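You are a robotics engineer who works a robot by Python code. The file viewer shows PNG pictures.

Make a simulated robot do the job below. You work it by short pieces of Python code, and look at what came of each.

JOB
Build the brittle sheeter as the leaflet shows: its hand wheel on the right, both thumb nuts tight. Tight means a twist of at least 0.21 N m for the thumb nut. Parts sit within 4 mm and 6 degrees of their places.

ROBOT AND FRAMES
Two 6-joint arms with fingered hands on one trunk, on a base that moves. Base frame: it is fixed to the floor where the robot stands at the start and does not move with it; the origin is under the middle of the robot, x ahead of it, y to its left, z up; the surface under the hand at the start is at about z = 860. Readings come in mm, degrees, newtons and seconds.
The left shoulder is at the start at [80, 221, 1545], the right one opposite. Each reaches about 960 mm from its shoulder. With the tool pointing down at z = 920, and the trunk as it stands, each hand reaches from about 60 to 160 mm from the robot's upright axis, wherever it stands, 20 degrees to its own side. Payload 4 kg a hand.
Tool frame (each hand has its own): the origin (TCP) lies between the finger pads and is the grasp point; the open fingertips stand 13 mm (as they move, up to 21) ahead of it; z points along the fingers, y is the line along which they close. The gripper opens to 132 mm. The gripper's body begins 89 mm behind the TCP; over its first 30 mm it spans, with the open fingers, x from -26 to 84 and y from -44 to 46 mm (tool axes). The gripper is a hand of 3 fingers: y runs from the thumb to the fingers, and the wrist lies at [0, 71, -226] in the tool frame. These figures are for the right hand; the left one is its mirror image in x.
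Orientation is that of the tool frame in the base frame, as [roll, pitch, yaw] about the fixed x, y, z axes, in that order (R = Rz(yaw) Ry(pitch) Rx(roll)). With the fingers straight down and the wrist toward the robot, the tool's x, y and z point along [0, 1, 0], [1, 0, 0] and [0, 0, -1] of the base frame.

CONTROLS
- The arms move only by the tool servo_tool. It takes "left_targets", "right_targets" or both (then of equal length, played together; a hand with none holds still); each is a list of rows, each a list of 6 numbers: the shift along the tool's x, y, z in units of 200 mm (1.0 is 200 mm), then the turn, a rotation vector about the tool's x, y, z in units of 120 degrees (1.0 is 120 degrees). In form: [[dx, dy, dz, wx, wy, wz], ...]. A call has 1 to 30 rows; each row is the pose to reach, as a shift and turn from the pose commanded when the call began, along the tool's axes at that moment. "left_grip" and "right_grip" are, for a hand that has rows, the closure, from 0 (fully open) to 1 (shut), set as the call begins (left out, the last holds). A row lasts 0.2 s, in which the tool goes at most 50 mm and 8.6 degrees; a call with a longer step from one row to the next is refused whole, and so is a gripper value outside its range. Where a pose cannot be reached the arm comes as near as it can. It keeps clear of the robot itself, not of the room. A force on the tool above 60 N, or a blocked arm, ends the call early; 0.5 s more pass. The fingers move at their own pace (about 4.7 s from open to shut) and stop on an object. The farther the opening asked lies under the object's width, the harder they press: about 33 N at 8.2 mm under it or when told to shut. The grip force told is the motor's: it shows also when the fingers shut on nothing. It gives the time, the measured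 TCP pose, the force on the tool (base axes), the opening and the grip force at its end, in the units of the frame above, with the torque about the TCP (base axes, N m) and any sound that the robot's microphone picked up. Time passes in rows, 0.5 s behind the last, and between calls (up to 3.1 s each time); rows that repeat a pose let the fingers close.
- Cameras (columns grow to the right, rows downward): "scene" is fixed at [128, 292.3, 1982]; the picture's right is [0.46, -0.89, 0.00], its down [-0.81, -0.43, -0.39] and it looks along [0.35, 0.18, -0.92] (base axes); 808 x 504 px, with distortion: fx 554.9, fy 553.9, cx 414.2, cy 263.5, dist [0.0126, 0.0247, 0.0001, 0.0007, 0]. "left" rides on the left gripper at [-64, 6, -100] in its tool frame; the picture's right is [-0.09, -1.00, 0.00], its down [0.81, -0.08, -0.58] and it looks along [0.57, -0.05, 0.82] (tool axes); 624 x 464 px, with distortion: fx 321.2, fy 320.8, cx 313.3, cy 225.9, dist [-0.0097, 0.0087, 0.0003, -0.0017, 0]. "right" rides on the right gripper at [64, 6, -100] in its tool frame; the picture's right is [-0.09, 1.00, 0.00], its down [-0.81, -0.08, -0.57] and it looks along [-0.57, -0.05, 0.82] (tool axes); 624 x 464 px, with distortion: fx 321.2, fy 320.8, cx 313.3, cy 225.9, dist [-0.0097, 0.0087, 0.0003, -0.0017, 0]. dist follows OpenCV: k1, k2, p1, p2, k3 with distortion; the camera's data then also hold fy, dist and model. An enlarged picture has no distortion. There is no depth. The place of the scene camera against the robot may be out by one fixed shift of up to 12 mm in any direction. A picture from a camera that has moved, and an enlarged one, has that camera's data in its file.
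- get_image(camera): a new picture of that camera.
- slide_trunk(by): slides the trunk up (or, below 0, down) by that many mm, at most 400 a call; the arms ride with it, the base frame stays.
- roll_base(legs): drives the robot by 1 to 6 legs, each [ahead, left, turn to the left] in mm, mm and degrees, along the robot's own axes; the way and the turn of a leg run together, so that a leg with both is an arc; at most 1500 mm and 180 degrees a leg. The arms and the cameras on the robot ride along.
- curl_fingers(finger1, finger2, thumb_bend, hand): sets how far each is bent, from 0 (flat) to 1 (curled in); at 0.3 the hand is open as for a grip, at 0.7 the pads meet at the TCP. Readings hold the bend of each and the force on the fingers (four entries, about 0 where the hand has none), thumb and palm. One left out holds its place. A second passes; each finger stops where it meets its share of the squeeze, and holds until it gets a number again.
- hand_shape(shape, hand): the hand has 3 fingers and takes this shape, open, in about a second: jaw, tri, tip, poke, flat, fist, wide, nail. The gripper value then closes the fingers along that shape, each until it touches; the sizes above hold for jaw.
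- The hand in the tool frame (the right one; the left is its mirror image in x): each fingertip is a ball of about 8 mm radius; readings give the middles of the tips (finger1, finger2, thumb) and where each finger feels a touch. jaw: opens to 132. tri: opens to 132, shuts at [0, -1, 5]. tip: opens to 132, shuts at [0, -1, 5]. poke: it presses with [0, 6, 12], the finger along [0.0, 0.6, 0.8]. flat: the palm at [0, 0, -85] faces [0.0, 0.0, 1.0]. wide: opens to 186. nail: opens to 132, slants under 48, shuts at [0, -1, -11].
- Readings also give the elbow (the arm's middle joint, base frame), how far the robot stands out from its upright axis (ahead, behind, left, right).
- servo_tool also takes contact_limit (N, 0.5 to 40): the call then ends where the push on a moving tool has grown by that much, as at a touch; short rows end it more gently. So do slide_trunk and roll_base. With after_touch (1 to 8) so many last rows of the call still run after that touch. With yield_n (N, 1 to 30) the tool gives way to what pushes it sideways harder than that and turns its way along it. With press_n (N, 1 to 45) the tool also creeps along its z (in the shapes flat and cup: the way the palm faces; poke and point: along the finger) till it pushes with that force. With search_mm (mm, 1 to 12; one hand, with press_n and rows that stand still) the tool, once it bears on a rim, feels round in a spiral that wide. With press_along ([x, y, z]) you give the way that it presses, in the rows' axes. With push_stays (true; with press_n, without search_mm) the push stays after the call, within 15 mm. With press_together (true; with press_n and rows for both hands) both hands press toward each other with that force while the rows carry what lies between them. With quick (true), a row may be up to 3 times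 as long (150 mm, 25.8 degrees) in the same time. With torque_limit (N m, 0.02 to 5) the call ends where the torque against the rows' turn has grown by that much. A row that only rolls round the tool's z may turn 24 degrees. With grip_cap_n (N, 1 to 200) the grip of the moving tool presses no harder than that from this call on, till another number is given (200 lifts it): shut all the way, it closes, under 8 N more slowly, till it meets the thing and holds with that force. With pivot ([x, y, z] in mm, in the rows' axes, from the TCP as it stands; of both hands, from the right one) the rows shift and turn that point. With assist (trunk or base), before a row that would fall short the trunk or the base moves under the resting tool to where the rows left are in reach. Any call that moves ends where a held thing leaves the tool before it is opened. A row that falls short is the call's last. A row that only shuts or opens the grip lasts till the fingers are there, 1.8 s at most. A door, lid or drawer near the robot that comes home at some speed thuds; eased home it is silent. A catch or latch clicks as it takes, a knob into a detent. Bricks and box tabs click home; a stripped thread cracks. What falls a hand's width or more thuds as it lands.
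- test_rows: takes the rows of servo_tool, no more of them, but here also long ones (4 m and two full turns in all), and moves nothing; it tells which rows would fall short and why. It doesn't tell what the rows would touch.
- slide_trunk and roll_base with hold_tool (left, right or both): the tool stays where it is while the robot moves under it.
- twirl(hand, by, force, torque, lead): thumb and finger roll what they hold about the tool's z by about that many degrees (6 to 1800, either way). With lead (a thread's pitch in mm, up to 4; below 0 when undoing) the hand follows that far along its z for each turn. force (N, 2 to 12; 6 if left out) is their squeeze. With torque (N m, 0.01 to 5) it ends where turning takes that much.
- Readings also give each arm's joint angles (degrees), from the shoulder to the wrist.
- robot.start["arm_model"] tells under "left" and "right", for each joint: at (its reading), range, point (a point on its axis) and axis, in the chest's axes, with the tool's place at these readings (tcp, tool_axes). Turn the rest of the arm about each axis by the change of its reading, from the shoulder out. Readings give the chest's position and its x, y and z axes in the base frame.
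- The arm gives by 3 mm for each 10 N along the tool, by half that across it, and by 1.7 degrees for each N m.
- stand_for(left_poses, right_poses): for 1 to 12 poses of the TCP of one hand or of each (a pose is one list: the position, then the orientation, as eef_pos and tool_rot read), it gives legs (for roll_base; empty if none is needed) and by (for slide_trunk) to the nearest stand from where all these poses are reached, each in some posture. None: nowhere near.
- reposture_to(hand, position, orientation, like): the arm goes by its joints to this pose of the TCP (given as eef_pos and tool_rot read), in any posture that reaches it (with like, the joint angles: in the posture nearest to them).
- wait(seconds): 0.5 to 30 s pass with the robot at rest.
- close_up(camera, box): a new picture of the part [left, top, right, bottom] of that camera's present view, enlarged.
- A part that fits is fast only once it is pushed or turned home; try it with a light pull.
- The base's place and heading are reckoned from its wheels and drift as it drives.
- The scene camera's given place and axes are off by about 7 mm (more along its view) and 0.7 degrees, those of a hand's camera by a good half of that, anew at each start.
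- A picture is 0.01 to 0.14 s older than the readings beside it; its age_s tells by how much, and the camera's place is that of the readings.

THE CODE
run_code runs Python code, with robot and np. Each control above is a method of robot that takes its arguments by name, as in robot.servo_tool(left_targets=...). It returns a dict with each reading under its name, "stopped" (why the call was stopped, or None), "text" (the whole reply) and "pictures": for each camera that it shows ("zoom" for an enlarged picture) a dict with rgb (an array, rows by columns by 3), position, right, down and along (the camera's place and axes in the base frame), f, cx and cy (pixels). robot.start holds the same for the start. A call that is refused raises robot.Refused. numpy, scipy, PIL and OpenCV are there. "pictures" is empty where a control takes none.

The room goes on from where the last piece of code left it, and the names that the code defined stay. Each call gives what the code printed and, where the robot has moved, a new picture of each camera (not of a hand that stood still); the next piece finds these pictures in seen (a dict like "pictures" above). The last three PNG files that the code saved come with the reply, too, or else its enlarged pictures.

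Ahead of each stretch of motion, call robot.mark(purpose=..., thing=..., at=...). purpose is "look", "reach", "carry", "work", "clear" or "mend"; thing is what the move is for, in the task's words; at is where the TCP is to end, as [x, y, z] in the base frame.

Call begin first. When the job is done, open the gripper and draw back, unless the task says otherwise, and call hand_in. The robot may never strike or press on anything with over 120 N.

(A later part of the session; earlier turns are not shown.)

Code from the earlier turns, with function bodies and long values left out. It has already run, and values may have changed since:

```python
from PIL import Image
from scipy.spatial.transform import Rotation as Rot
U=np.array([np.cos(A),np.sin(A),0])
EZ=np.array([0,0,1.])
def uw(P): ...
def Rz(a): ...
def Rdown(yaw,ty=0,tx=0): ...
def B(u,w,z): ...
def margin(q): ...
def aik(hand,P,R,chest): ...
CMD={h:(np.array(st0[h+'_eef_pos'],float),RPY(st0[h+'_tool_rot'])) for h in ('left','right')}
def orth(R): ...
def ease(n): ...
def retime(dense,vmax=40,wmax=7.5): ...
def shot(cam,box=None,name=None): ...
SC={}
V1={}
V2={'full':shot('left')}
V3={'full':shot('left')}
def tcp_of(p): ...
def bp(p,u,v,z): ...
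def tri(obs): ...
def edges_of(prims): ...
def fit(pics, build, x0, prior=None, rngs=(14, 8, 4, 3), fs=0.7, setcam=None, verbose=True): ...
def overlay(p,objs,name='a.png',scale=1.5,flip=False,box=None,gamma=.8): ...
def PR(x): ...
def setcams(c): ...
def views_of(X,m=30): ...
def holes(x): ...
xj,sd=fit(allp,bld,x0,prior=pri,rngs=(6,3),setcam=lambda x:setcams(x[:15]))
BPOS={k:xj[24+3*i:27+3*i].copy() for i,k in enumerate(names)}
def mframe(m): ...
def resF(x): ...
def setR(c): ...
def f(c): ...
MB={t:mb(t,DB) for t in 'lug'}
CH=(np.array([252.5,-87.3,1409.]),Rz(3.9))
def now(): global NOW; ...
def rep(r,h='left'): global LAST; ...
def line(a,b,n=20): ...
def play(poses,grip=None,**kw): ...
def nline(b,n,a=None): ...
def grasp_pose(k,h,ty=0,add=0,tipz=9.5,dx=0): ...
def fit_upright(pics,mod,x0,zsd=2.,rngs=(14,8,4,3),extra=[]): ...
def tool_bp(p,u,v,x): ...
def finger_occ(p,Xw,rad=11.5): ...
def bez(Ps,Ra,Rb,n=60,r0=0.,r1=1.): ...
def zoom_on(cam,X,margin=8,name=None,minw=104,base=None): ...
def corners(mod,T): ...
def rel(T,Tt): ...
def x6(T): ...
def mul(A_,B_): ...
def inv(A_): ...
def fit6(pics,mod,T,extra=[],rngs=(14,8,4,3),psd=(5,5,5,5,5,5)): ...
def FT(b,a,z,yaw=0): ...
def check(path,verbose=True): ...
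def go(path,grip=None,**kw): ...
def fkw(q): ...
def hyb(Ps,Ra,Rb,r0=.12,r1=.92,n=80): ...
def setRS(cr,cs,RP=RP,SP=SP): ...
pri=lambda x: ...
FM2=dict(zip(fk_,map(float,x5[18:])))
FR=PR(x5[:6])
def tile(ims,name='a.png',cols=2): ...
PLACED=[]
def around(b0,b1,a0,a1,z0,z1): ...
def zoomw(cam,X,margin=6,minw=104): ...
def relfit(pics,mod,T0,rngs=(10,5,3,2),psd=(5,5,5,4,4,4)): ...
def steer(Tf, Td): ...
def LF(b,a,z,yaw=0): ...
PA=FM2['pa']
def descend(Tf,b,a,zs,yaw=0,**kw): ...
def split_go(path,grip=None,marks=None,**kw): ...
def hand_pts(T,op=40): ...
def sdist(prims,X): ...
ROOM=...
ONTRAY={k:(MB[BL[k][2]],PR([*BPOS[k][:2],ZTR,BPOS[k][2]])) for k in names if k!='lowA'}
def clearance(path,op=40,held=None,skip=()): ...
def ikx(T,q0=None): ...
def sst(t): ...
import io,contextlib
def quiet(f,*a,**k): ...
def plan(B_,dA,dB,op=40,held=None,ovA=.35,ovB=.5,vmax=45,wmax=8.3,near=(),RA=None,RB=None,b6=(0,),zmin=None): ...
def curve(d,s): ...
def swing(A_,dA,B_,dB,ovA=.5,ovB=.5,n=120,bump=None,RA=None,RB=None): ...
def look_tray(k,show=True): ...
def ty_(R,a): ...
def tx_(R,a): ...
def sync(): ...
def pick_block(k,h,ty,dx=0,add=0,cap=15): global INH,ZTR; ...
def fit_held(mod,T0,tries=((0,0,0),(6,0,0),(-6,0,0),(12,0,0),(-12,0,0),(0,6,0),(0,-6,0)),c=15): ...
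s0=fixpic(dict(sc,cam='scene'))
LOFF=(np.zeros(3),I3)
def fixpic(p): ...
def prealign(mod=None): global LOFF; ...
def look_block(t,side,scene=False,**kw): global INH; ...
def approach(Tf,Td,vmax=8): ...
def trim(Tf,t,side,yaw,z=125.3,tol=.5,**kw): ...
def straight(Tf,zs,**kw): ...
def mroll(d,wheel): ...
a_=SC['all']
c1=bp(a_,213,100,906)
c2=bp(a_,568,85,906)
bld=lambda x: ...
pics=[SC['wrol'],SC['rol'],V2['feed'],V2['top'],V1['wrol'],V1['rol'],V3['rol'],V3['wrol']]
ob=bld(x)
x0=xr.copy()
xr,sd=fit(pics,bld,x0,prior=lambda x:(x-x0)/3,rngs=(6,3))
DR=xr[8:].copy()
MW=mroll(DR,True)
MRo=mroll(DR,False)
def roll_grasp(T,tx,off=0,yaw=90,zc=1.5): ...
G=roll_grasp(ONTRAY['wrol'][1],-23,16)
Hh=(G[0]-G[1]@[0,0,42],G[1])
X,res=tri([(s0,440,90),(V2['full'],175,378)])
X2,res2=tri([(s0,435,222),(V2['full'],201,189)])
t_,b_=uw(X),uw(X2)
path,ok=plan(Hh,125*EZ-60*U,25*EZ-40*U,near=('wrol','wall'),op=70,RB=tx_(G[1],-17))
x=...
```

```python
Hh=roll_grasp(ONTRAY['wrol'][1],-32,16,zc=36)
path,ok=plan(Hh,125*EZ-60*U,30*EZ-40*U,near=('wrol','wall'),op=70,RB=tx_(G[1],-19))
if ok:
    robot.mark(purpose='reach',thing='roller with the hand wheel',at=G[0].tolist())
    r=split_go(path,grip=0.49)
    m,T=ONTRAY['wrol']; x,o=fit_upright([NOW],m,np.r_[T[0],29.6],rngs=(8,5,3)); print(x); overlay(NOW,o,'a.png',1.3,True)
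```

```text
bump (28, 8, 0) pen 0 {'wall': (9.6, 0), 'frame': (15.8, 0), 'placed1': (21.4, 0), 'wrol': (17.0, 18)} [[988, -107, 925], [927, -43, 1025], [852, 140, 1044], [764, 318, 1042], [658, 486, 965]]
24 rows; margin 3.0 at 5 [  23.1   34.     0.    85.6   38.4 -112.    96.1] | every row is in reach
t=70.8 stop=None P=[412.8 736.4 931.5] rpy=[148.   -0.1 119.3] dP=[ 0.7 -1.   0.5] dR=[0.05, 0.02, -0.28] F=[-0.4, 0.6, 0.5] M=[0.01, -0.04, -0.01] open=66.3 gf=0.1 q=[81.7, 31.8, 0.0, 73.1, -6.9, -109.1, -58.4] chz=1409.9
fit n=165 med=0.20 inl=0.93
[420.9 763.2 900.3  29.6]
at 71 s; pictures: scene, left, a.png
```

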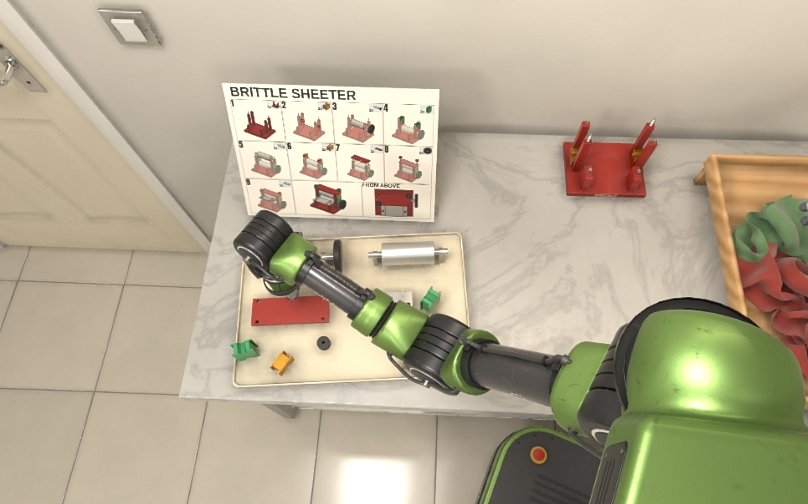

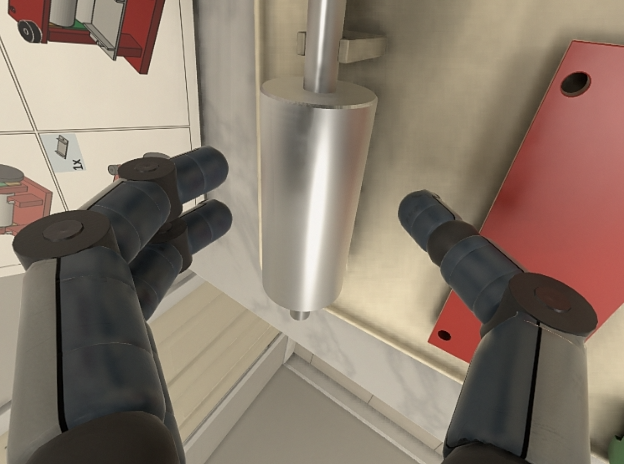

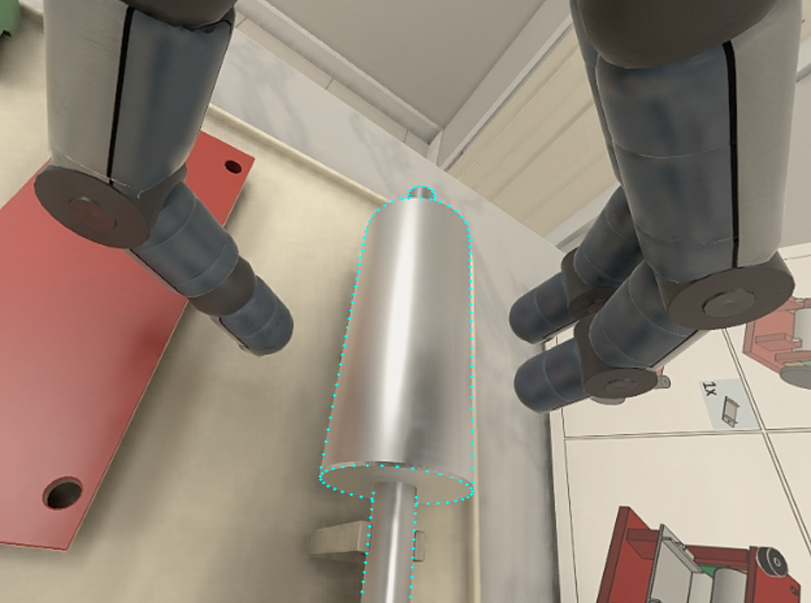

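```python
def to_cmd(G):
    # G is given in the same (camera based) reckoning as NOW; carry the difference over to the command
    P,R=tcp_of(NOW); return CMD['left'][0]+G[0]-P, orth(G[1]@R.T@CMD['left'][1])
Tr=PR(x); g=to_cmd(roll_grasp(Tr,-24,16,zc=1.5))
r=play(nline(g,6))
x,o=fit_upright([NOW],MW,x,rngs=(8,5,3)); e=rel(PR(x),tcp_of(NOW))[0]; print(e)
if abs(e[1])<2.5 and abs(e[2]-1.5)<2.5 and max(r['left_finger forces'])<1:
    r=play([g]*6,grip=1.0,grip_cap_n=35); print(r['left_finger forces'],r['left_fingertips'])
    T,o,sd=fit6([NOW],MW,PR(x),rngs=(8,5,3)); INH=rel(T,tcp_of(NOW)); print(x6(T),INH[0])
```

```text
t=72.4 stop=None P=[428.7 747.8 901.1] rpy=[156.3   0.2 119.6] dP=[ 0.9 -2.3 -0.2] dR=[-0.25, 0.15, -0.3] F=[-0.4, 0.8, 0.2] M=[0.01, -0.03, 0.01] open=66.3 gf=0.1 q=[77.7, 37.8, 0.0, 58.9, -13.2, -106.4, -54.7] chz=1409.9
fit n=176 med=0.34 inl=0.93
[16.4 -1.   1.6]
t=75.5 stop=None P=[428.1 748.7 901. ] rpy=[156.2   0.1 119.6] dP=[ 0.3 -1.5 -0.3] dR=[-0.15, 0.18, -0.28] F=[0.4, -0.1, -0.8] M=[0.02, 0.04, 0.01] open=42.4 gf=32.4 q=[77.6, 37.6, 0.0, 59.1, -13.2, -106.4, -54.7] chz=1409.6
    left_mean force : [-0.28, -0.01, 0.0]
    left_touch : [[-11.5, 25.3, 3.7], [12.2, 24.2, 4.2], [0.1, -23.2, 1.9]]
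[15.6, 15.4, 0.1, 0.0, 33.1, 0.0] [[-11.4, 28.8, 5.7], [12.1, 29.4, 4.5], [-0.5, -28.2, 2.9]]
fit n=170 med=0.30 inl=0.91
[420.  763.  900.8  29.6   0.2   0.8] [16.5 -0.   0.2]
at 76 s; pictures: scene, left
```

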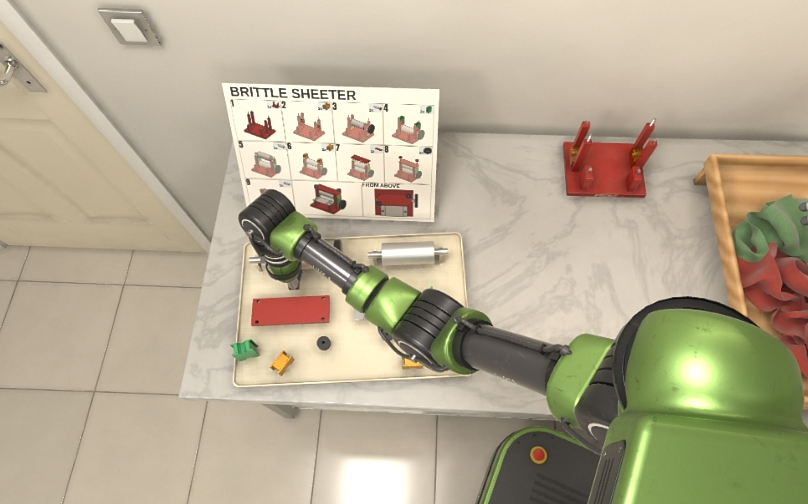

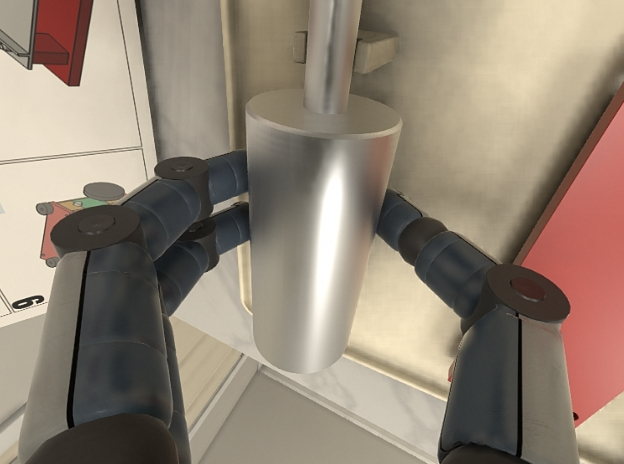

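```python
from scipy.ndimage import maximum_filter1d, gaussian_filter1d
def Ry(a): return Rot.from_euler('y',a,degrees=True).as_matrix()
def tilt_of(R): return -np.degrees(np.arctan2(R[2,1],-R[2,2]))
def roller_path(Ps,t_end,n=80):
    a=CMD['left']; T0=mul(a,INH); t0=tilt_of(a[1]); d=bez([T0[0]]+Ps,T0[1],FR[1],n); need=[]
    tool=lambda P,R,t:mul((P,R@Ry(t-t0)),inv(INH))
    for P,R in d:
        for t in np.arange(t0,-90,-1.):
            if margin(aik('left',*tool(P,R,t),CH))>=4: break
        need.append(-t)
    need=np.array(need); s=np.linspace(0,1,n+1); base=-t0+(t0-t_end)*sst(s*3)
    amp=max(0,((need-base)[3:-3]/np.sin(np.pi*s[3:-3])).max()); tl=base+amp*np.sin(np.pi*s); print(need[::8],tl[::8])
    return [tool(P,R,-t) for (P,R),t in zip(d,tl)]
T0=mul(CMD['left'],INH); print(tilt_of(CMD['left'][1]),tilt_of(mul((T0[0],T0[1]@Ry(-10)),inv(INH))[1]))
hov=FT(0,0,162)[0]
path=retime(roller_path([T0[0]+130*EZ,T0[0]+130*EZ,B(700,100,1000),B(790,-180,1030),FT(-90,0,172)[0],hov],-48),vmax=42)
print([uw(p).round() for p,_ in path[::4]]); check(path); clearance(path,45,skip=('wrol',)); clearance(path,45,MW,skip=('wrol',));
```

```text
-23.995878896655825 -33.99581240754292
[24. 36. 49. 57. 59. 57. 57. 57. 55. 52. 46.] [24.  36.  52.5 65.2 69.  70.1 69.  65.9 61.  54.8 48. ]
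[array([705., 499., 911.]), array([705., 464., 990.]), array([ 716.,  316., 1014.]), array([ 740.,  155., 1019.]), array([ 781.,   -2., 1022.]), array([ 857., -144., 1026.]), array([ 975., -192., 1022.])]
26 rows; margin 4.4 at 2 [  80.7   33.7    0.    74.    -4.4 -110.6  -56.3] | every row is in reach
clearance {'table': (15.1, 0)}
clearance {'table': (5.1, 0), 'frame': (8.7, 23)}
at 76 s; pictures: scene
```

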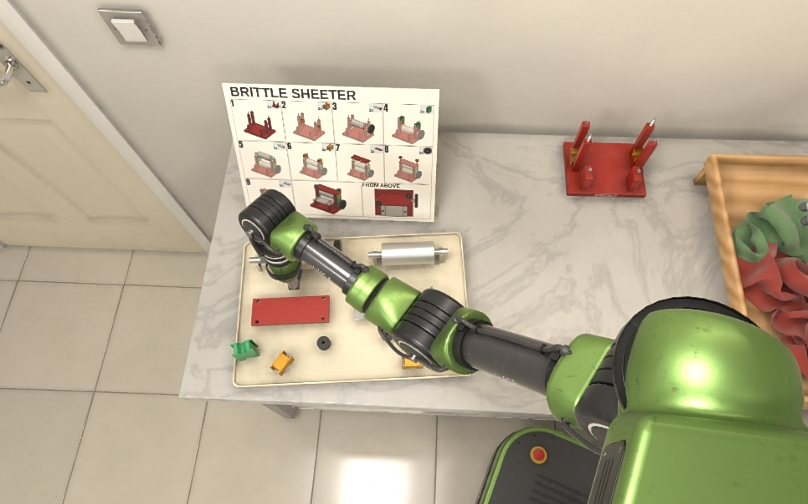

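```python
def tips_vs_held(path,mod):
    X=np.array([FT(sb*b,sa*PA+da,z)[0] for sb in (1,-1) for sa in (1,-1) for b,da,z in [(22.3,0,145 if sb*sa>0 else 133),(29,8,124),(29,-8,124),(17,8,124),(17,-8,124)]])
    dense=[x for a,b in zip([CMD['left']]+path[:-1],path) for x in line(a,b,6)[1:]]; d=[]
    for T in dense:
        P,R=mul(T,INH); d.append(sdist(mod['prims'],(X-P)@R).min())
    print('post tops to held part',round(min(d),1),int(np.argmin(d))//6)
hov=FT(0,0,166)[0]
robot.mark(purpose='carry',thing='roller with the hand wheel',at=FT(0,16,48)[0].tolist())
r=play(nline(mul((T0[0]+22*EZ,T0[1]@Ry(-3)),inv(INH)),4)); print(r['left_finger forces'])
T,o,sd=fit6([NOW],MW,mul(tcp_of(NOW),INH),rngs=(8,5,3)); print(x6(T),rel(T,tcp_of(NOW))[0]); INH=rel(T,tcp_of(NOW))
T1=mul(CMD['left'],INH)
path=retime(roller_path([T1[0]+90*EZ,T1[0]+110*EZ,B(700,100,1000),B(780,-190,1050),FT(-110,0,200)[0],FT(-10,0,200)[0],hov],-49),vmax=42)
print([uw(p).round() for p,_ in path[::4]]); check(path); clearance(path,45,skip=('wrol',)); clearance(path,45,MW,skip=('wrol',)); tips_vs_held(path,MW)
```

```text
t=77.3 stop=None P=[428.2 749.2 925.3] rpy=[153.   -0.3 119.5] dP=[ 0.4 -0.9  2. ] dR=[0.27, 0.17, -0.39] F=[0.2, -0.9, -7.3] M=[0.04, 0.03, 0.02] open=42.3 gf=32.7 q=[78.6, 36.1, 0.0, 65.6, -11.1, -108.9, -55.8] chz=1409.7
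    left_touch : [[-11.8, 23.9, 3.7], [11.0, 23.5, 3.8], [0.0, -23.1, 2.0]]
[15.4, 15.3, 0.0, 0.0, 33.2, 0.0]
fit n=168 med=0.28 inl=0.90
[420.1 763.5 925.4  29.8   1.6  -2.2] [16.4 -0.   0. ]
[27. 40. 53. 59. 60. 60. 61. 61. 58. 54. 49.] [27.  40.  56.9 70.  74.4 75.7 74.4 70.6 64.7 57.3 49. ]
[array([705., 499., 933.]), array([706., 444., 995.]), array([ 720.,  287., 1016.]), array([ 745.,  128., 1027.]), array([ 790.,  -27., 1037.]), array([ 877., -160., 1049.]), array([ 981., -192., 1029.])]
26 rows; margin 4.4 at 2 [  81.8   31.9    0.    78.1   -0.9 -110.6  -56.5] | every row is in reach
clearance {}
clearance {'frame': (12.8, 25)}
post tops to held part 14.4 25
at 77 s; pictures: scene, left
```

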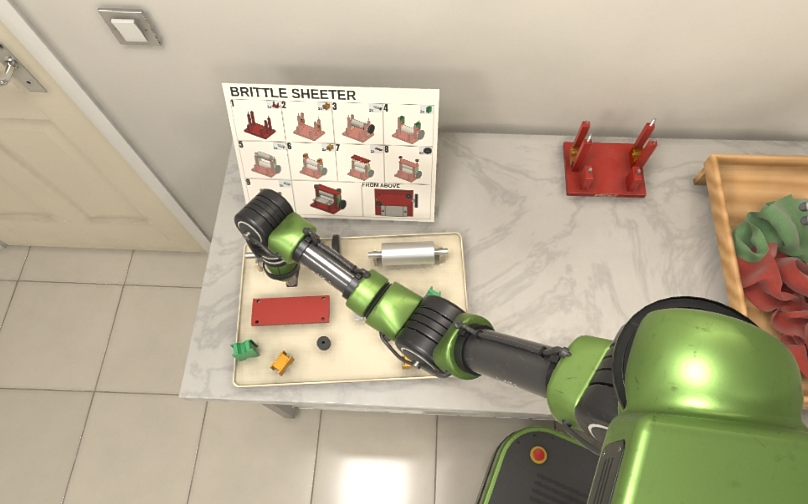

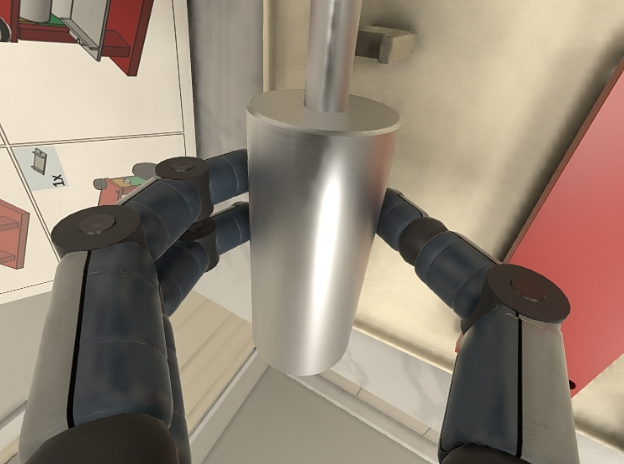

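```python
del ONTRAY['wrol']
def unspin(T):
    y=T[1][:,1]; x=np.cross(y,EZ); x/=np.linalg.norm(x); return T[0],np.c_[x,y,np.cross(x,y)]
def look_roll(mod,**kw):
    global INH
    prealign(mod); T0=mul(LOFF,mul(tcp_of(NOW),INH))
    pics=[fixpic(dict(NOW)),fixpic(shot('left',[200,0,440,175])),zoomw('right',corners(mod,T0)),zoomw('right',around(-85,55,-88,88,0,140),2)]
    Tf,ob=relfit(pics,mod,T0,**kw); q=pics[0]; Tf=unspin(Tf); INH=rel(mul(q['_n'],rel(mul(FR,Tf),q['fix'])),tcp_of(q)); print(x6(Tf))
    tile([overlay(pics[0],ob[:2],None,.9,True),overlay(pics[2],ob[:2],None,.9,True)])
    return Tf
r=split_go(path); T,o,sd=fit6([NOW],MW,mul(tcp_of(NOW),INH),rngs=(8,5,3)); INH=rel(T,tcp_of(NOW))
Tf=look_roll(MW)
```

```text
t=83.5 stop=None P=[ 971.4  237.1 1024.8] rpy=[133.7   1.1 113.6] dP=[-1.  -4.  -0.8] dR=[-0.03, 0.15, -0.16] F=[-0.3, -0.2, -6.4] M=[0.05, 0.01, -0.01] open=42.2 gf=33.0 q=[2.0, 31.2, 0.0, 86.4, -0.9, -111.1, 17.3] chz=1410.7
    left_touch : [[-12.1, 23.2, 3.9], [11.5, 23.4, 4.3], [-0.3, -22.4, 2.3]]
fit n=155 med=0.23 inl=0.90
prealign [ 1.2 -0.5  0.7 -0.1 -0.  -0.3]
fit n=1571 med=0.27 inl=0.93
cam offs [0.11, -0.01, 0.19, -0.01, 0.15, 0.04] [0.9, -1.0, -1.3] [0.0, 0.0, 0.0, 0.0, 0.0, 0.0]
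part in frame (b,-a,z,yaw,roll,pitch) [-3.1, -2.38, 164.38, -0.16, -0.02, -18.25] sd [0.15, 0.15, 0.16, 0.73, 1.54, 0.11]
[ -3.1  -2.4 164.4  -0.2  -0.    0. ]
at 84 s; pictures: scene, left, a.png
```

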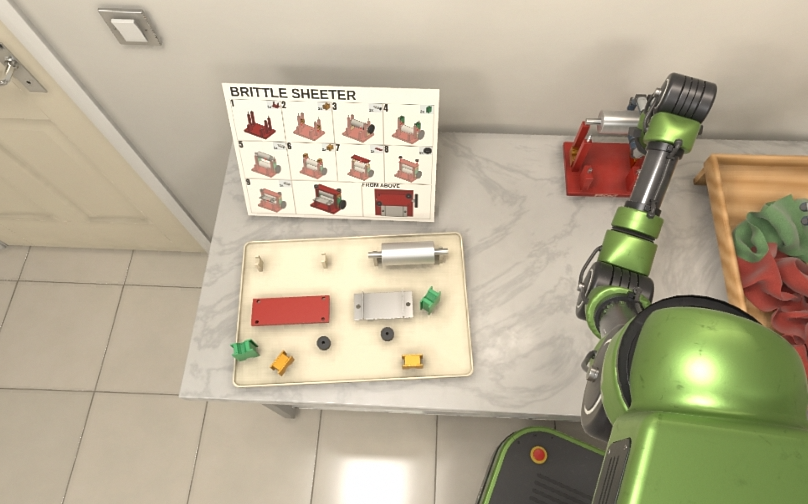

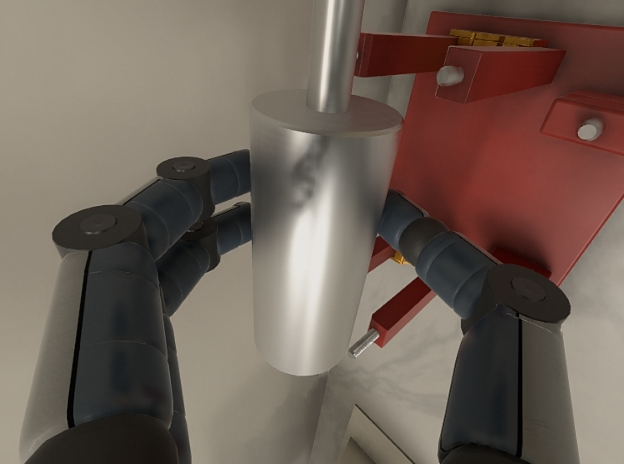

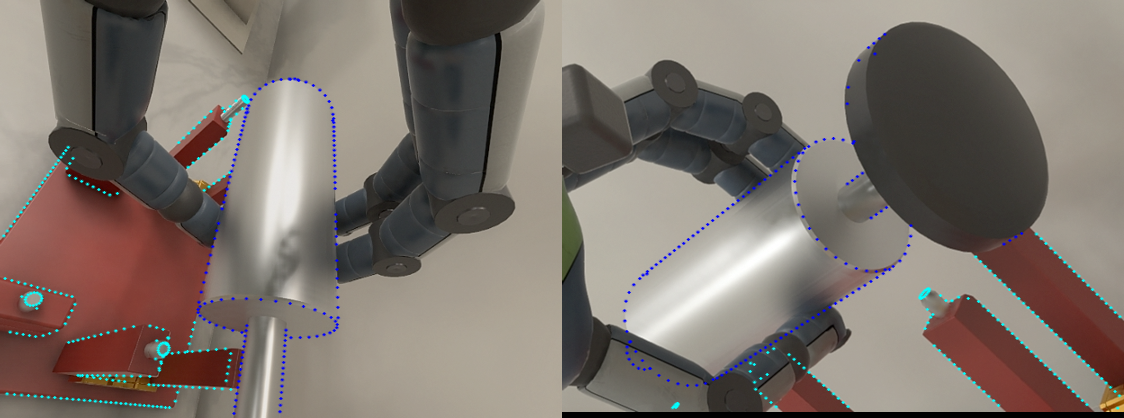

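```python
def roll_to(Tf,z,t_end,n,a=0,b=0):
    t0=tilt_of(CMD['left'][1]); out=[]
    for s in ease(n):
        k=sst(s*2.5); Tm=line(Tf,LF(b,a,z),100)[int(round(k*100))]; P=Tm[0].copy(); P[2]=Tf[0][2]*(1-s)+z*s
        out.append(steer(Tf,(P,Tm[1]@Ry((t_end-t0)*s))))
    return out
path=roll_to(Tf,76,-30,10); clearance(path,45); tips_vs_held(path,MW); print('final',end=' '); clearance(path+roll_to(Tf,46,-26,2)[-1:],62)
r=go(path); Tf=look_roll(MW)
```

```text
clearance {'frame': (19.4, 9)}
post tops to held part 2.3 6
final clearance {'frame': (3.6, 10), 'table': (13.9, 10)}
10 rows; margin 4.3 at 2 [   3.3   34.1    0.    79.3    0.4 -110.7   16.9] | every row is in reach
t=85.9 stop=None P=[972.  241.5 934.7] rpy=[150.2   0.9 114. ] dP=[-1.9 -2.7 -2.3] dR=[0.25, 0.27, -0.28] F=[-0.1, -0.1, -6.4] M=[0.02, 0.0, 0.01] open=42.2 gf=32.3 q=[4.2, 39.3, 0.0, 61.3, 4.0, -109.9, 16.8] chz=1410.7
    left_touch : [[-11.9, 23.0, 4.4], [11.6, 23.1, 3.9], [-0.3, -23.3, 1.9]]
prealign [ 0.5 -0.4 -1.2 -0.2 -0.1 -0.4]
fit n=1760 med=0.28 inl=0.92
cam offs [0.11, 0.02, -0.04, -0.03, 0.1, -0.0] [0.9, -1.1, -1.4] [0.0, 0.0, 0.0, 0.0, 0.0, 0.0]
part in frame (b,-a,z,yaw,roll,pitch) [-0.08, 1.52, 76.22, -0.07, 0.17, 16.43] sd [0.12, 0.2, 0.15, 1.66, 3.64, 0.11]
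[-0.1  1.5 76.2 -0.1  0.2  0. ]
at 86 s; pictures: scene, left, a.png
```

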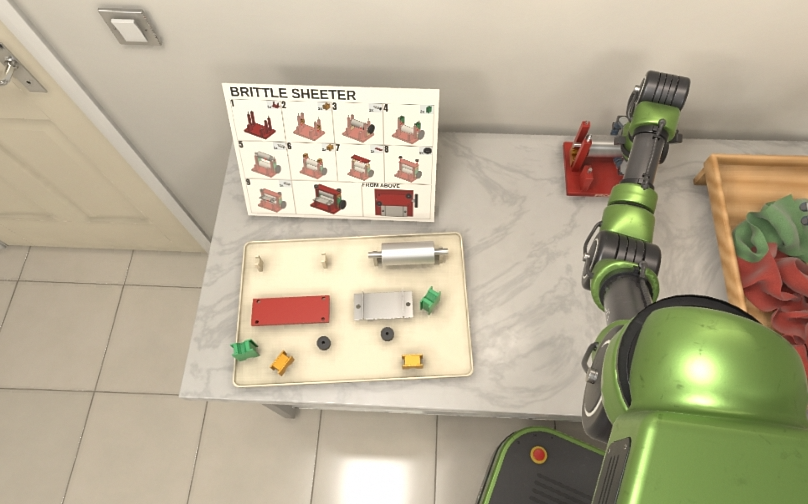

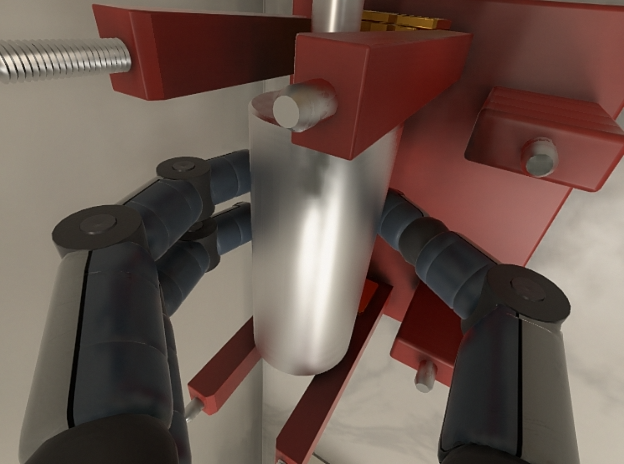

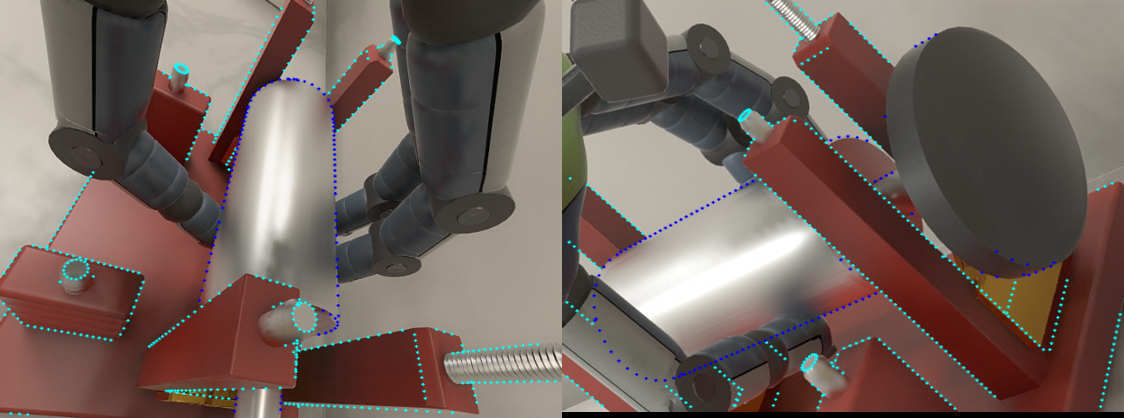

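```python
t0=tilt_of(CMD['left'][1])
zs=[75,73,70,66,62,58,54,51,49,47.5,46,45]
path=[steer(Tf,(np.array([0,.3,z]),Ry((-24-t0)*np.clip((73-z)/22,0,1)))) for z in zs]; check(path); clearance(path,58)
r=play(path,contact_limit=5); Tf=look_roll(MW)
```

```text
12 rows; margin 6.4 at 0 [   4.7   41.     0.    58.3    4.3 -108.6   16.7] | every row is in reach
clearance {'frame': (4.4, 11), 'table': (14.7, 11)}
t=88.7 stop=None P=[972.9 240.9 905.5] rpy=[156.    1.1 114.2] dP=[-1.6 -2.2 -0.2] dR=[0.27, 0.12, -0.33] F=[0.1, 0.2, -2.0] M=[0.05, -0.02, 0.02] open=41.6 gf=32.9 q=[4.8, 44.7, 0.0, 47.2, 5.6, -106.8, 16.2] chz=1410.8
    left_touch : [[-11.7, 23.0, 3.9], [11.1, 22.7, 3.6], [0.2, -24.1, 2.1]]
prealign [ 0.2 -0.1 -1.1 -0.2 -0.1 -0.4]
fit n=1595 med=0.27 inl=0.89
cam offs [0.06, 0.04, -0.07, -0.04, 0.02, -0.01] [1.0, -1.0, -1.4] [0.0, 0.0, 0.0, 0.0, 0.0, 0.0]
part in frame (b,-a,z,yaw,roll,pitch) [0.12, 1.03, 46.95, 0.06, 0.1, 5.76] sd [0.19, 0.38, 0.2, 1.67, 3.64, 0.11]
[ 0.1  1.  46.9  0.1  0.1  0. ]
at 89 s; pictures: scene, left, a.png
```

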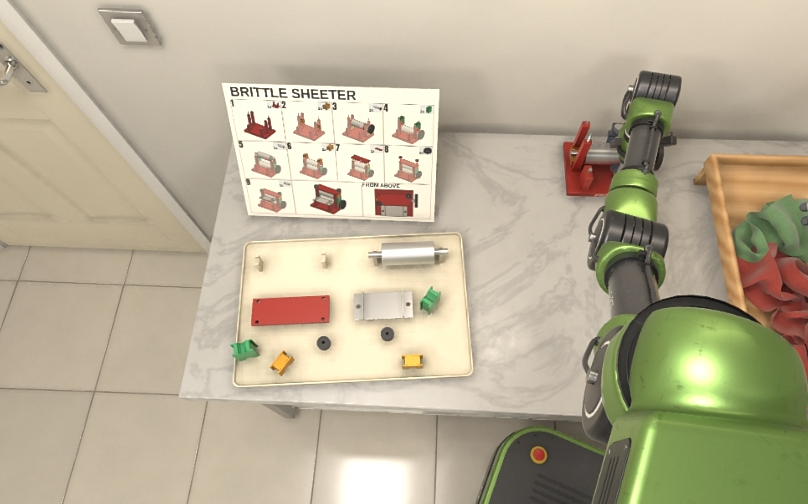

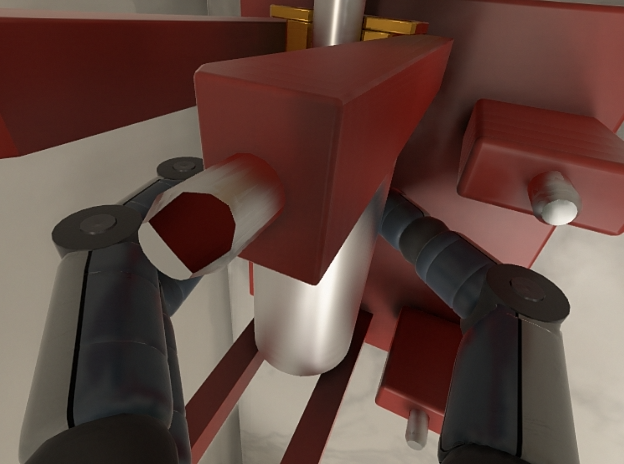

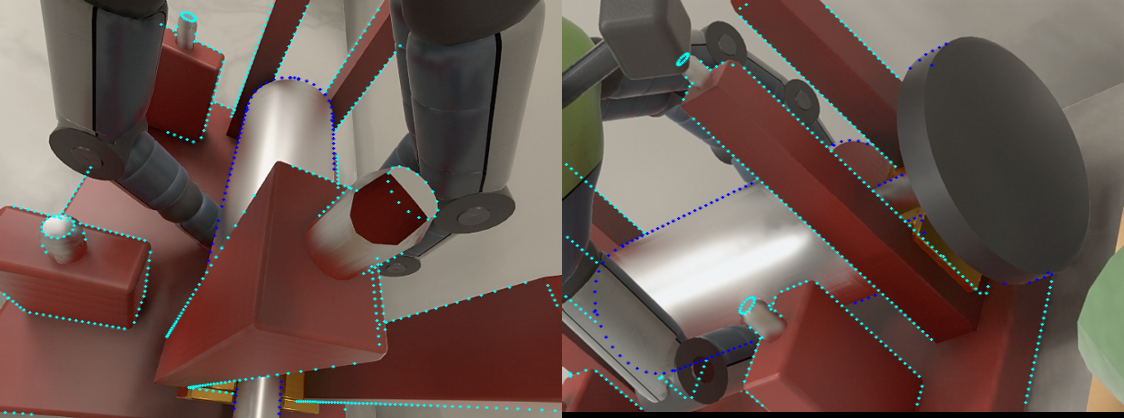

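```python
robot.mark(purpose='clear',thing='roller with the hand wheel',at=(CMD['left'][0]+100*EZ).tolist())
r=play([CMD['left']]*2,grip=0.53)
PLACED.append((MW,LF(0,-.7,47)))
def plan2(pre,B_,dA,dB,**kw):
    # a straight first stretch, then the swing, as one path
    save=CMD['left']; CMD['left']=pre
    try: path,ok=plan(B_,dA,dB,**kw)
    finally: CMD['left']=save
    path=retime(line(save,pre,4)+path,45,8.3); ok2=check(path); c=clearance(path,kw.get('op',40)); return path,ok2 and plan.pen<150
_plan=plan
def plan(*a,**k):
    buf=io.StringIO()
    with contextlib.redirect_stdout(buf): out=_plan(*a,**k)
    s=buf.getvalue(); plan.pen=float(s.split('pen ')[1].split()[0]); print(s.split('\n')[0]); plan.txt=s; return out
G=grasp_pose('grB',39,25,add=180,tipz=4); Hh=(G[0]+28*EZ,G[1]); print(aik('left',*G,CH),aik('left',*Hh,CH))
a=CMD['left']; pre=(a[0]-a[1]@[0,0,30],tx_(a[1],-6))
path,ok=plan2(pre,Hh,70*EZ-85*U,20*EZ,near=('grB',),op=58,RA=tx_(a[1],-28),RB=ty_(G[1],8)); print(ok)
```

```text
t=90.5 stop=None P=[972.7 240.3 905.3] rpy=[156.    1.2 114.1] dP=[-1.7 -2.8 -0.4] dR=[0.2, 0.14, -0.38] F=[0.3, -1.1, -0.7] M=[-0.02, 0.04, -0.03] open=61.8 gf=0.1 q=[4.8, 44.7, 0.0, 47.1, 5.7, -106.8, 16.2] chz=1409.5
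    left_mean force : [-0.03, 0.48, -0.75]
[  84.2   33.1    0.    62.6  -45.7 -106.8  -45.7] [  84.2   33.3    0.    66.9  -46.8 -110.   -49.1]
bump (28, 0, 0) pen 0 {'frame': (18.0, 0), 'placed2': (6.4, 0), 'grB': (18.9, 25)} [[973, -191, 941], [875, -107, 1002], [790, 99, 1009], [692, 298, 983], [590, 494, 947], [508, 577, 933]]
27 rows; margin 4.5 at 2 [   3.3   32.4    0.    76.3    2.2 -110.5   18. ] | every row is in reach
clearance {'table': (16.6, 0), 'frame': (6.3, 0), 'placed2': (1.7, 0), 'grB': (18.9, 26)}
True
at 91 s; pictures: scene, left
```

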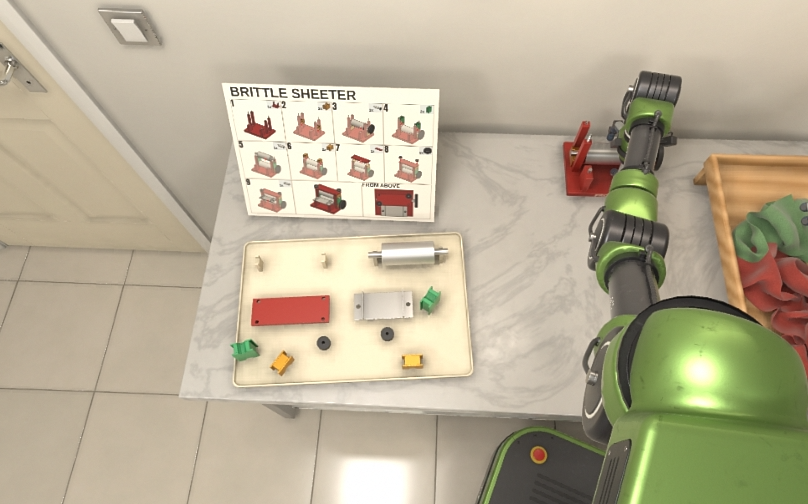

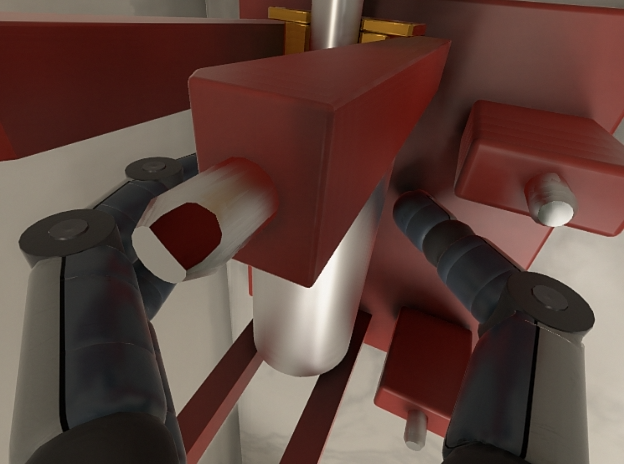

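```python
def pick_block(k,h,ty,dx=0,add=0,cap=18,grip=0.70):
    global INH
    m,T=ONTRAY[k]; R=Rdown(BPOS[k][2]+add,ty); G=(T[0]+h*EZ+Rz(BPOS[k][2]+add)@[dx,0,0]-R@[0,-.3,4.0],R); g=to_cmd(G); a=CMD['left']
    r=play(retime(bez([a[0],g[0]+.6*(a[0][2]-g[0][2])*EZ,g[0]],a[1],g[1],r1=.6),vmax=9),grip=grip)
    x=look_tray(k); e=rel(PR(x),tcp_of(NOW))[0]-rel(T,G)[0]; print('centring error',e)
    if np.abs(e).max()>2.8 or r['stopped'] or max(r['left_finger forces'])>1: raise RuntimeError('not centred')
    r=play([(CMD['left'][0]+R@e*(np.abs(e).max()>1.5),CMD['left'][1])]*4,grip=1.0,grip_cap_n=cap); print(r['left_finger forces'])
    INH=fit_held(m,PR(x)); del ONTRAY[k]
    if not 18<r['left_opening']<24: raise RuntimeError('no grip')
robot.mark(purpose='reach',thing='first green spacer block',at=G[0].tolist())
r=split_go(path); x=look_tray('grB')
p=fixpic(shot('scene',[555,110,680,205])); Image.fromarray(p['rgb']).save('b.png')
```

```text
t=96.8 stop=None P=[216.5 738.4 935.4] rpy=[-179.8  -25.3  132.4] dP=[-0.   0.5  2. ] dR=[0.1, 0.35, -0.22] F=[-0.8, 0.4, 0.5] M=[0.01, -0.03, 0.0] open=61.9 gf=0.1 q=[84.3, 32.5, 0.0, 68.3, -47.2, -109.9, -49.7] chz=1410.5
fit n=66 med=0.21 inl=0.95
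fit n=174 med=0.22 inl=0.91
grB was [215.  738.8 862.8 -47.3] now [212.2 741.2 862.3 -47.3]
at 97 s; pictures: scene, left, a.png, b.png
```

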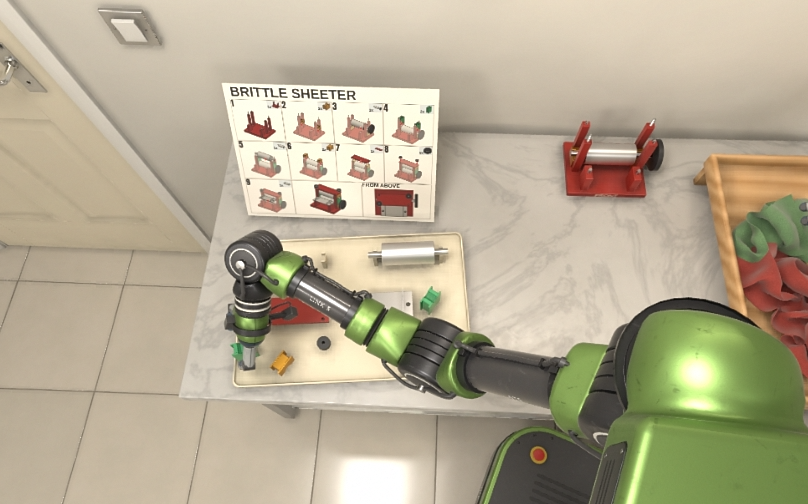

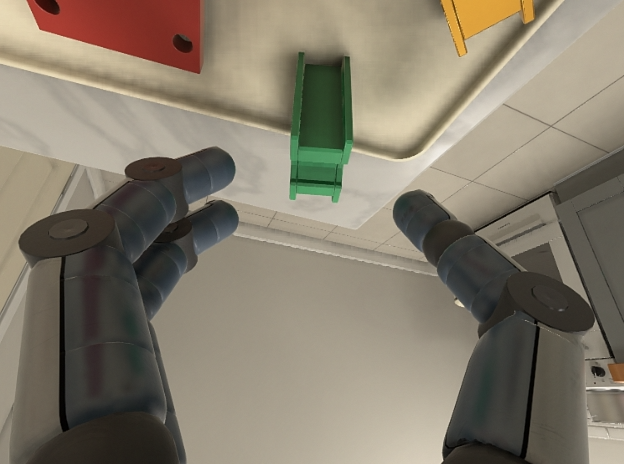

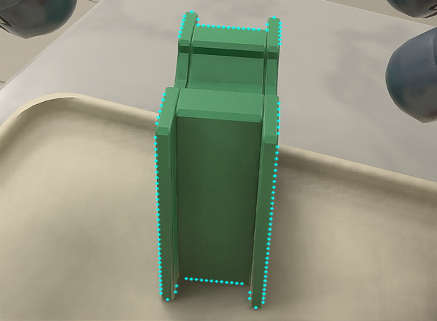

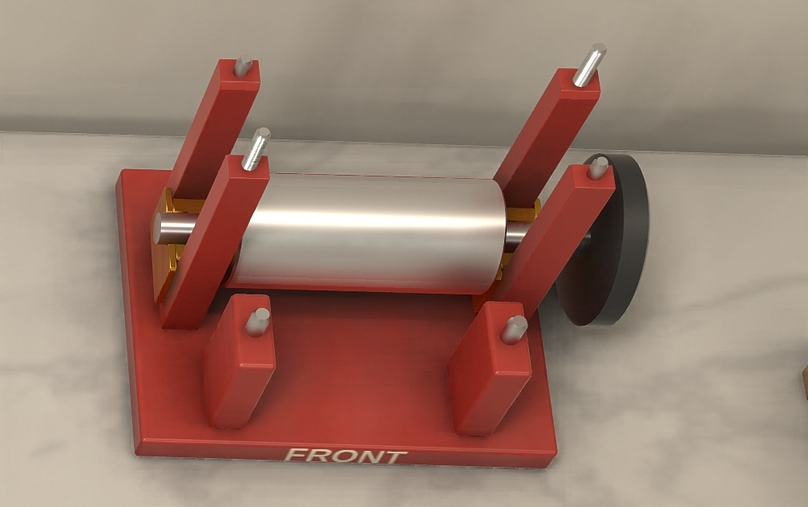

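```python
pick_block('grB',41,25,add=180)
Ht=mul(FT(0,-PA,153),inv(INH))
path,ok=plan(Ht,70*EZ,18*EZ-10*U,op=23,held=MB['g'],near=('upB',)); print(plan.txt.split('\n')[1])
if ok:
    robot.mark(purpose='carry',thing='first green spacer block',at=mul(FT(0,-PA,48),inv(INH))[0].tolist())
    r=split_go(path); INH=fit_held(MB['g'],mul(tcp_of(NOW),INH)); Tf=look_block('g',-1)
```

```text
t=98.5 stop=None P=[213.9 740.2 906.6] rpy=[179.8 -25.2 132.6] dP=[0.3 0.6 1.6] dR=[0.35, 0.32, -0.41] F=[0.0, 0.0, -0.1] M=[0.02, 0.0, 0.04] open=39.6 gf=0.0 q=[84.7, 32.5, 0.0, 63.6, -45.7, -106.2, -46.2] chz=1410.5
fit n=76 med=0.14 inl=0.96
fit n=184 med=0.15 inl=0.98
grB was [212.2 741.2 862.3 -47.3] now [212.5 741.7 863.  -47.3]
centring error [ 0.7  0.1 -0.8]
t=100.4 stop=None P=[213.9 740.2 906.3] rpy=[179.8 -25.2 132.6] dP=[0.2 0.5 1.3] dR=[0.35, 0.32, -0.43] F=[-0.4, 0.3, -0.6] M=[0.03, 0.02, -0.02] open=20.5 gf=17.9 q=[84.8, 32.4, 0.0, 63.6, -45.7, -106.2, -46.2] chz=1410.5
    left_mean force : [-0.08, 0.06, 0.11]
    left_touch : [[-11.7, 12.0, 4.3], [10.7, 12.0, 4.7], [0.0, -10.7, 3.2]]
[8.8, 8.8, 0.0, 0.1, 17.4, 0.0]
score 0.95 [211.6 740.4 863.8 -46.2  -1.9   0.1]
Traceback (most recent call last):
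  File "code53", line 8, in plan
    path=retime(swing(A_,dA,B_,dB,ovA,ovB,80,[0,-k,0,1.35*k+up,0,w6,0],RA,RB),vmax,wmax)
                ~~~~~^^^^^^^^^^^^^^^^^^^^^^^^^^^^^^^^^^^^^^^^^^^^^^^^^^^^^^^^
  File "code54", line 7, in swing
    swing.key=key; swing.q=(np.array([ikx((A_[0]+curve(dA,i/8),la[i][1])) for i in range(9)]),np.array([ikx((B_[0]+curve(dB,1-i/8),lb[i][1])) for i in range(9)]))
                                                                                                        ~~~^^^^^^^^^^^^^^^^^^^^^^^^^^^^^^^^^^
  File "code52", line 3, in ikx
    q,e=ik('left',T[0]+4*EZ,T[1],CH,q0 if q0 is not None else aik('left',*T,CH)); return q
        ~~^^^^^^^^^^^^^^^^^^^^^^^^^^^^^^^^^^^^^^^^^^^^^^^^^^^^^^^^^^^^^^^^^^^^^^
  File "code12", line 24, in ik
    s=least_squares(f,np.clip(np.array(q0,float)[IDX],rg[:,0]+.5,rg[:,1]-.5),bounds=(rg[:,0],rg[:,1]),max_nfev=40)
                              ~~~~~~~~~~~~~~~~~~^^^^^
IndexError: too many indices for array: array is 0-dimensional, but 1 were indexed
at 100 s; pictures: scene, left, a.png
```

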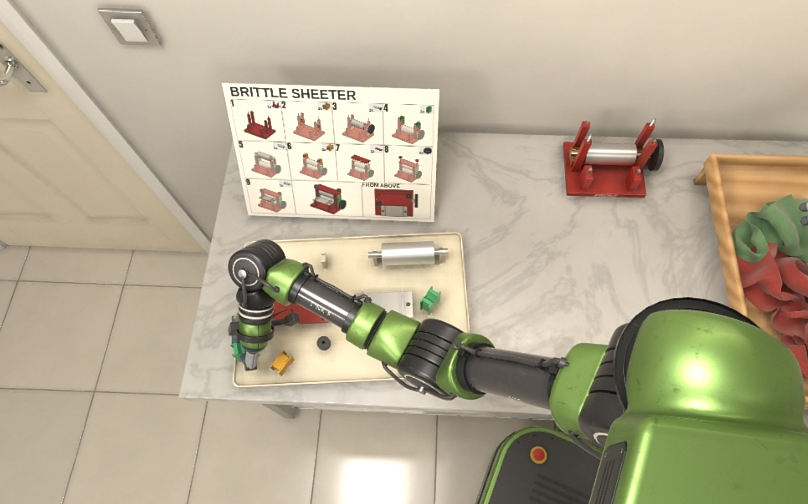

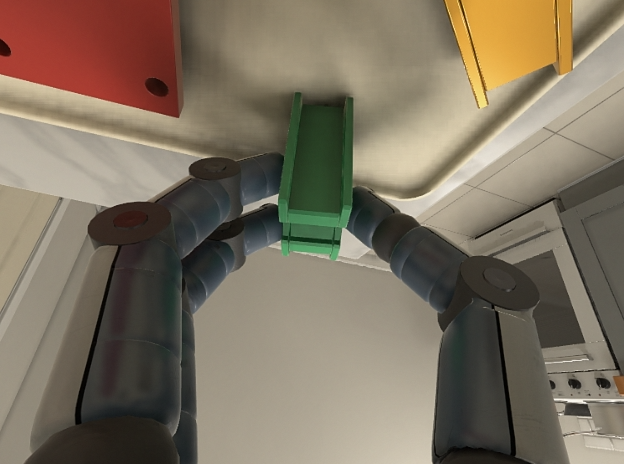

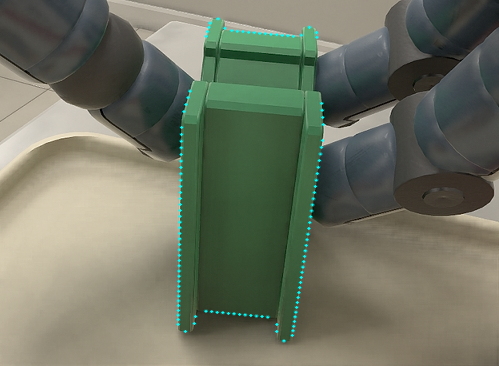

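```python
INH=(INH[0],INH[1]@Rz(180))
Ht=mul(FT(0,-PA,153),inv(INH))
path,ok=plan(Ht,55*EZ,18*EZ-10*U,op=23,held=MB['g'],near=('upB',),RA=ty_(CMD['left'][1],6)); print(plan.txt.split('\n')[1])
ok=plan.pen<200 and 'every row' in plan.txt
if ok:
    robot.mark(purpose='carry',thing='first green spacer block',at=mul(FT(0,-PA,48),inv(INH))[0].tolist())
    r=split_go(path); INH=fit_held(MB['g'],mul(tcp_of(NOW),INH)); Tf=look_block('g',-1)
```

```text
bump (28, 0, 0) pen 114 {'table': (2.2, 0), 'frame': (12.3, 23)} [[506, 580, 915], [609, 468, 964], [721, 286, 999], [856, 118, 1023], [960, -67, 1061]]
24 rows; margin 4.9 at 2 [  81.1   29.2    0.    76.3  -50.6 -110.1  -49.7] | every row is in reach
t=106.3 stop=None P=[ 934.3  313.3 1053.1] rpy=[177.7 -24.7  24.1] dP=[-2.  -3.6 -1.6] dR=[0.13, 0.06, -0.11] F=[-0.2, -0.5, -0.8] M=[0.0, -0.01, -0.01] open=20.0 gf=17.4 q=[4.2, 34.8, 0.0, 85.4, -44.3, -103.2, -82.8] chz=1410.4
    left_touch : [[-12.5, 12.0, 5.2], [10.0, 11.4, 4.9], [0.0, -11.4, 2.9]]
score 0.97 [ 935.5  313.9 1010.5   24.2   -0.6    0.5]
prealign [-1.3  0.3  0.9 -0.1  0.   0. ]
fit n=1664 med=0.32 inl=0.88
cam offs [0.15, -0.09, -0.23, -0.05, 0.01, -0.01] [0.7, -1.1, -0.8] [0.0, 0.0, 0.0, 0.0, 0.0, 0.0]
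part in frame (b,-a,z,yaw,roll,pitch) [-3.12, 64.48, 150.08, 0.11, -0.31, 3.07] sd [0.13, 0.12, 0.15, 0.17, 0.28, 0.22]
at 106 s; pictures: scene, left, a.png
```

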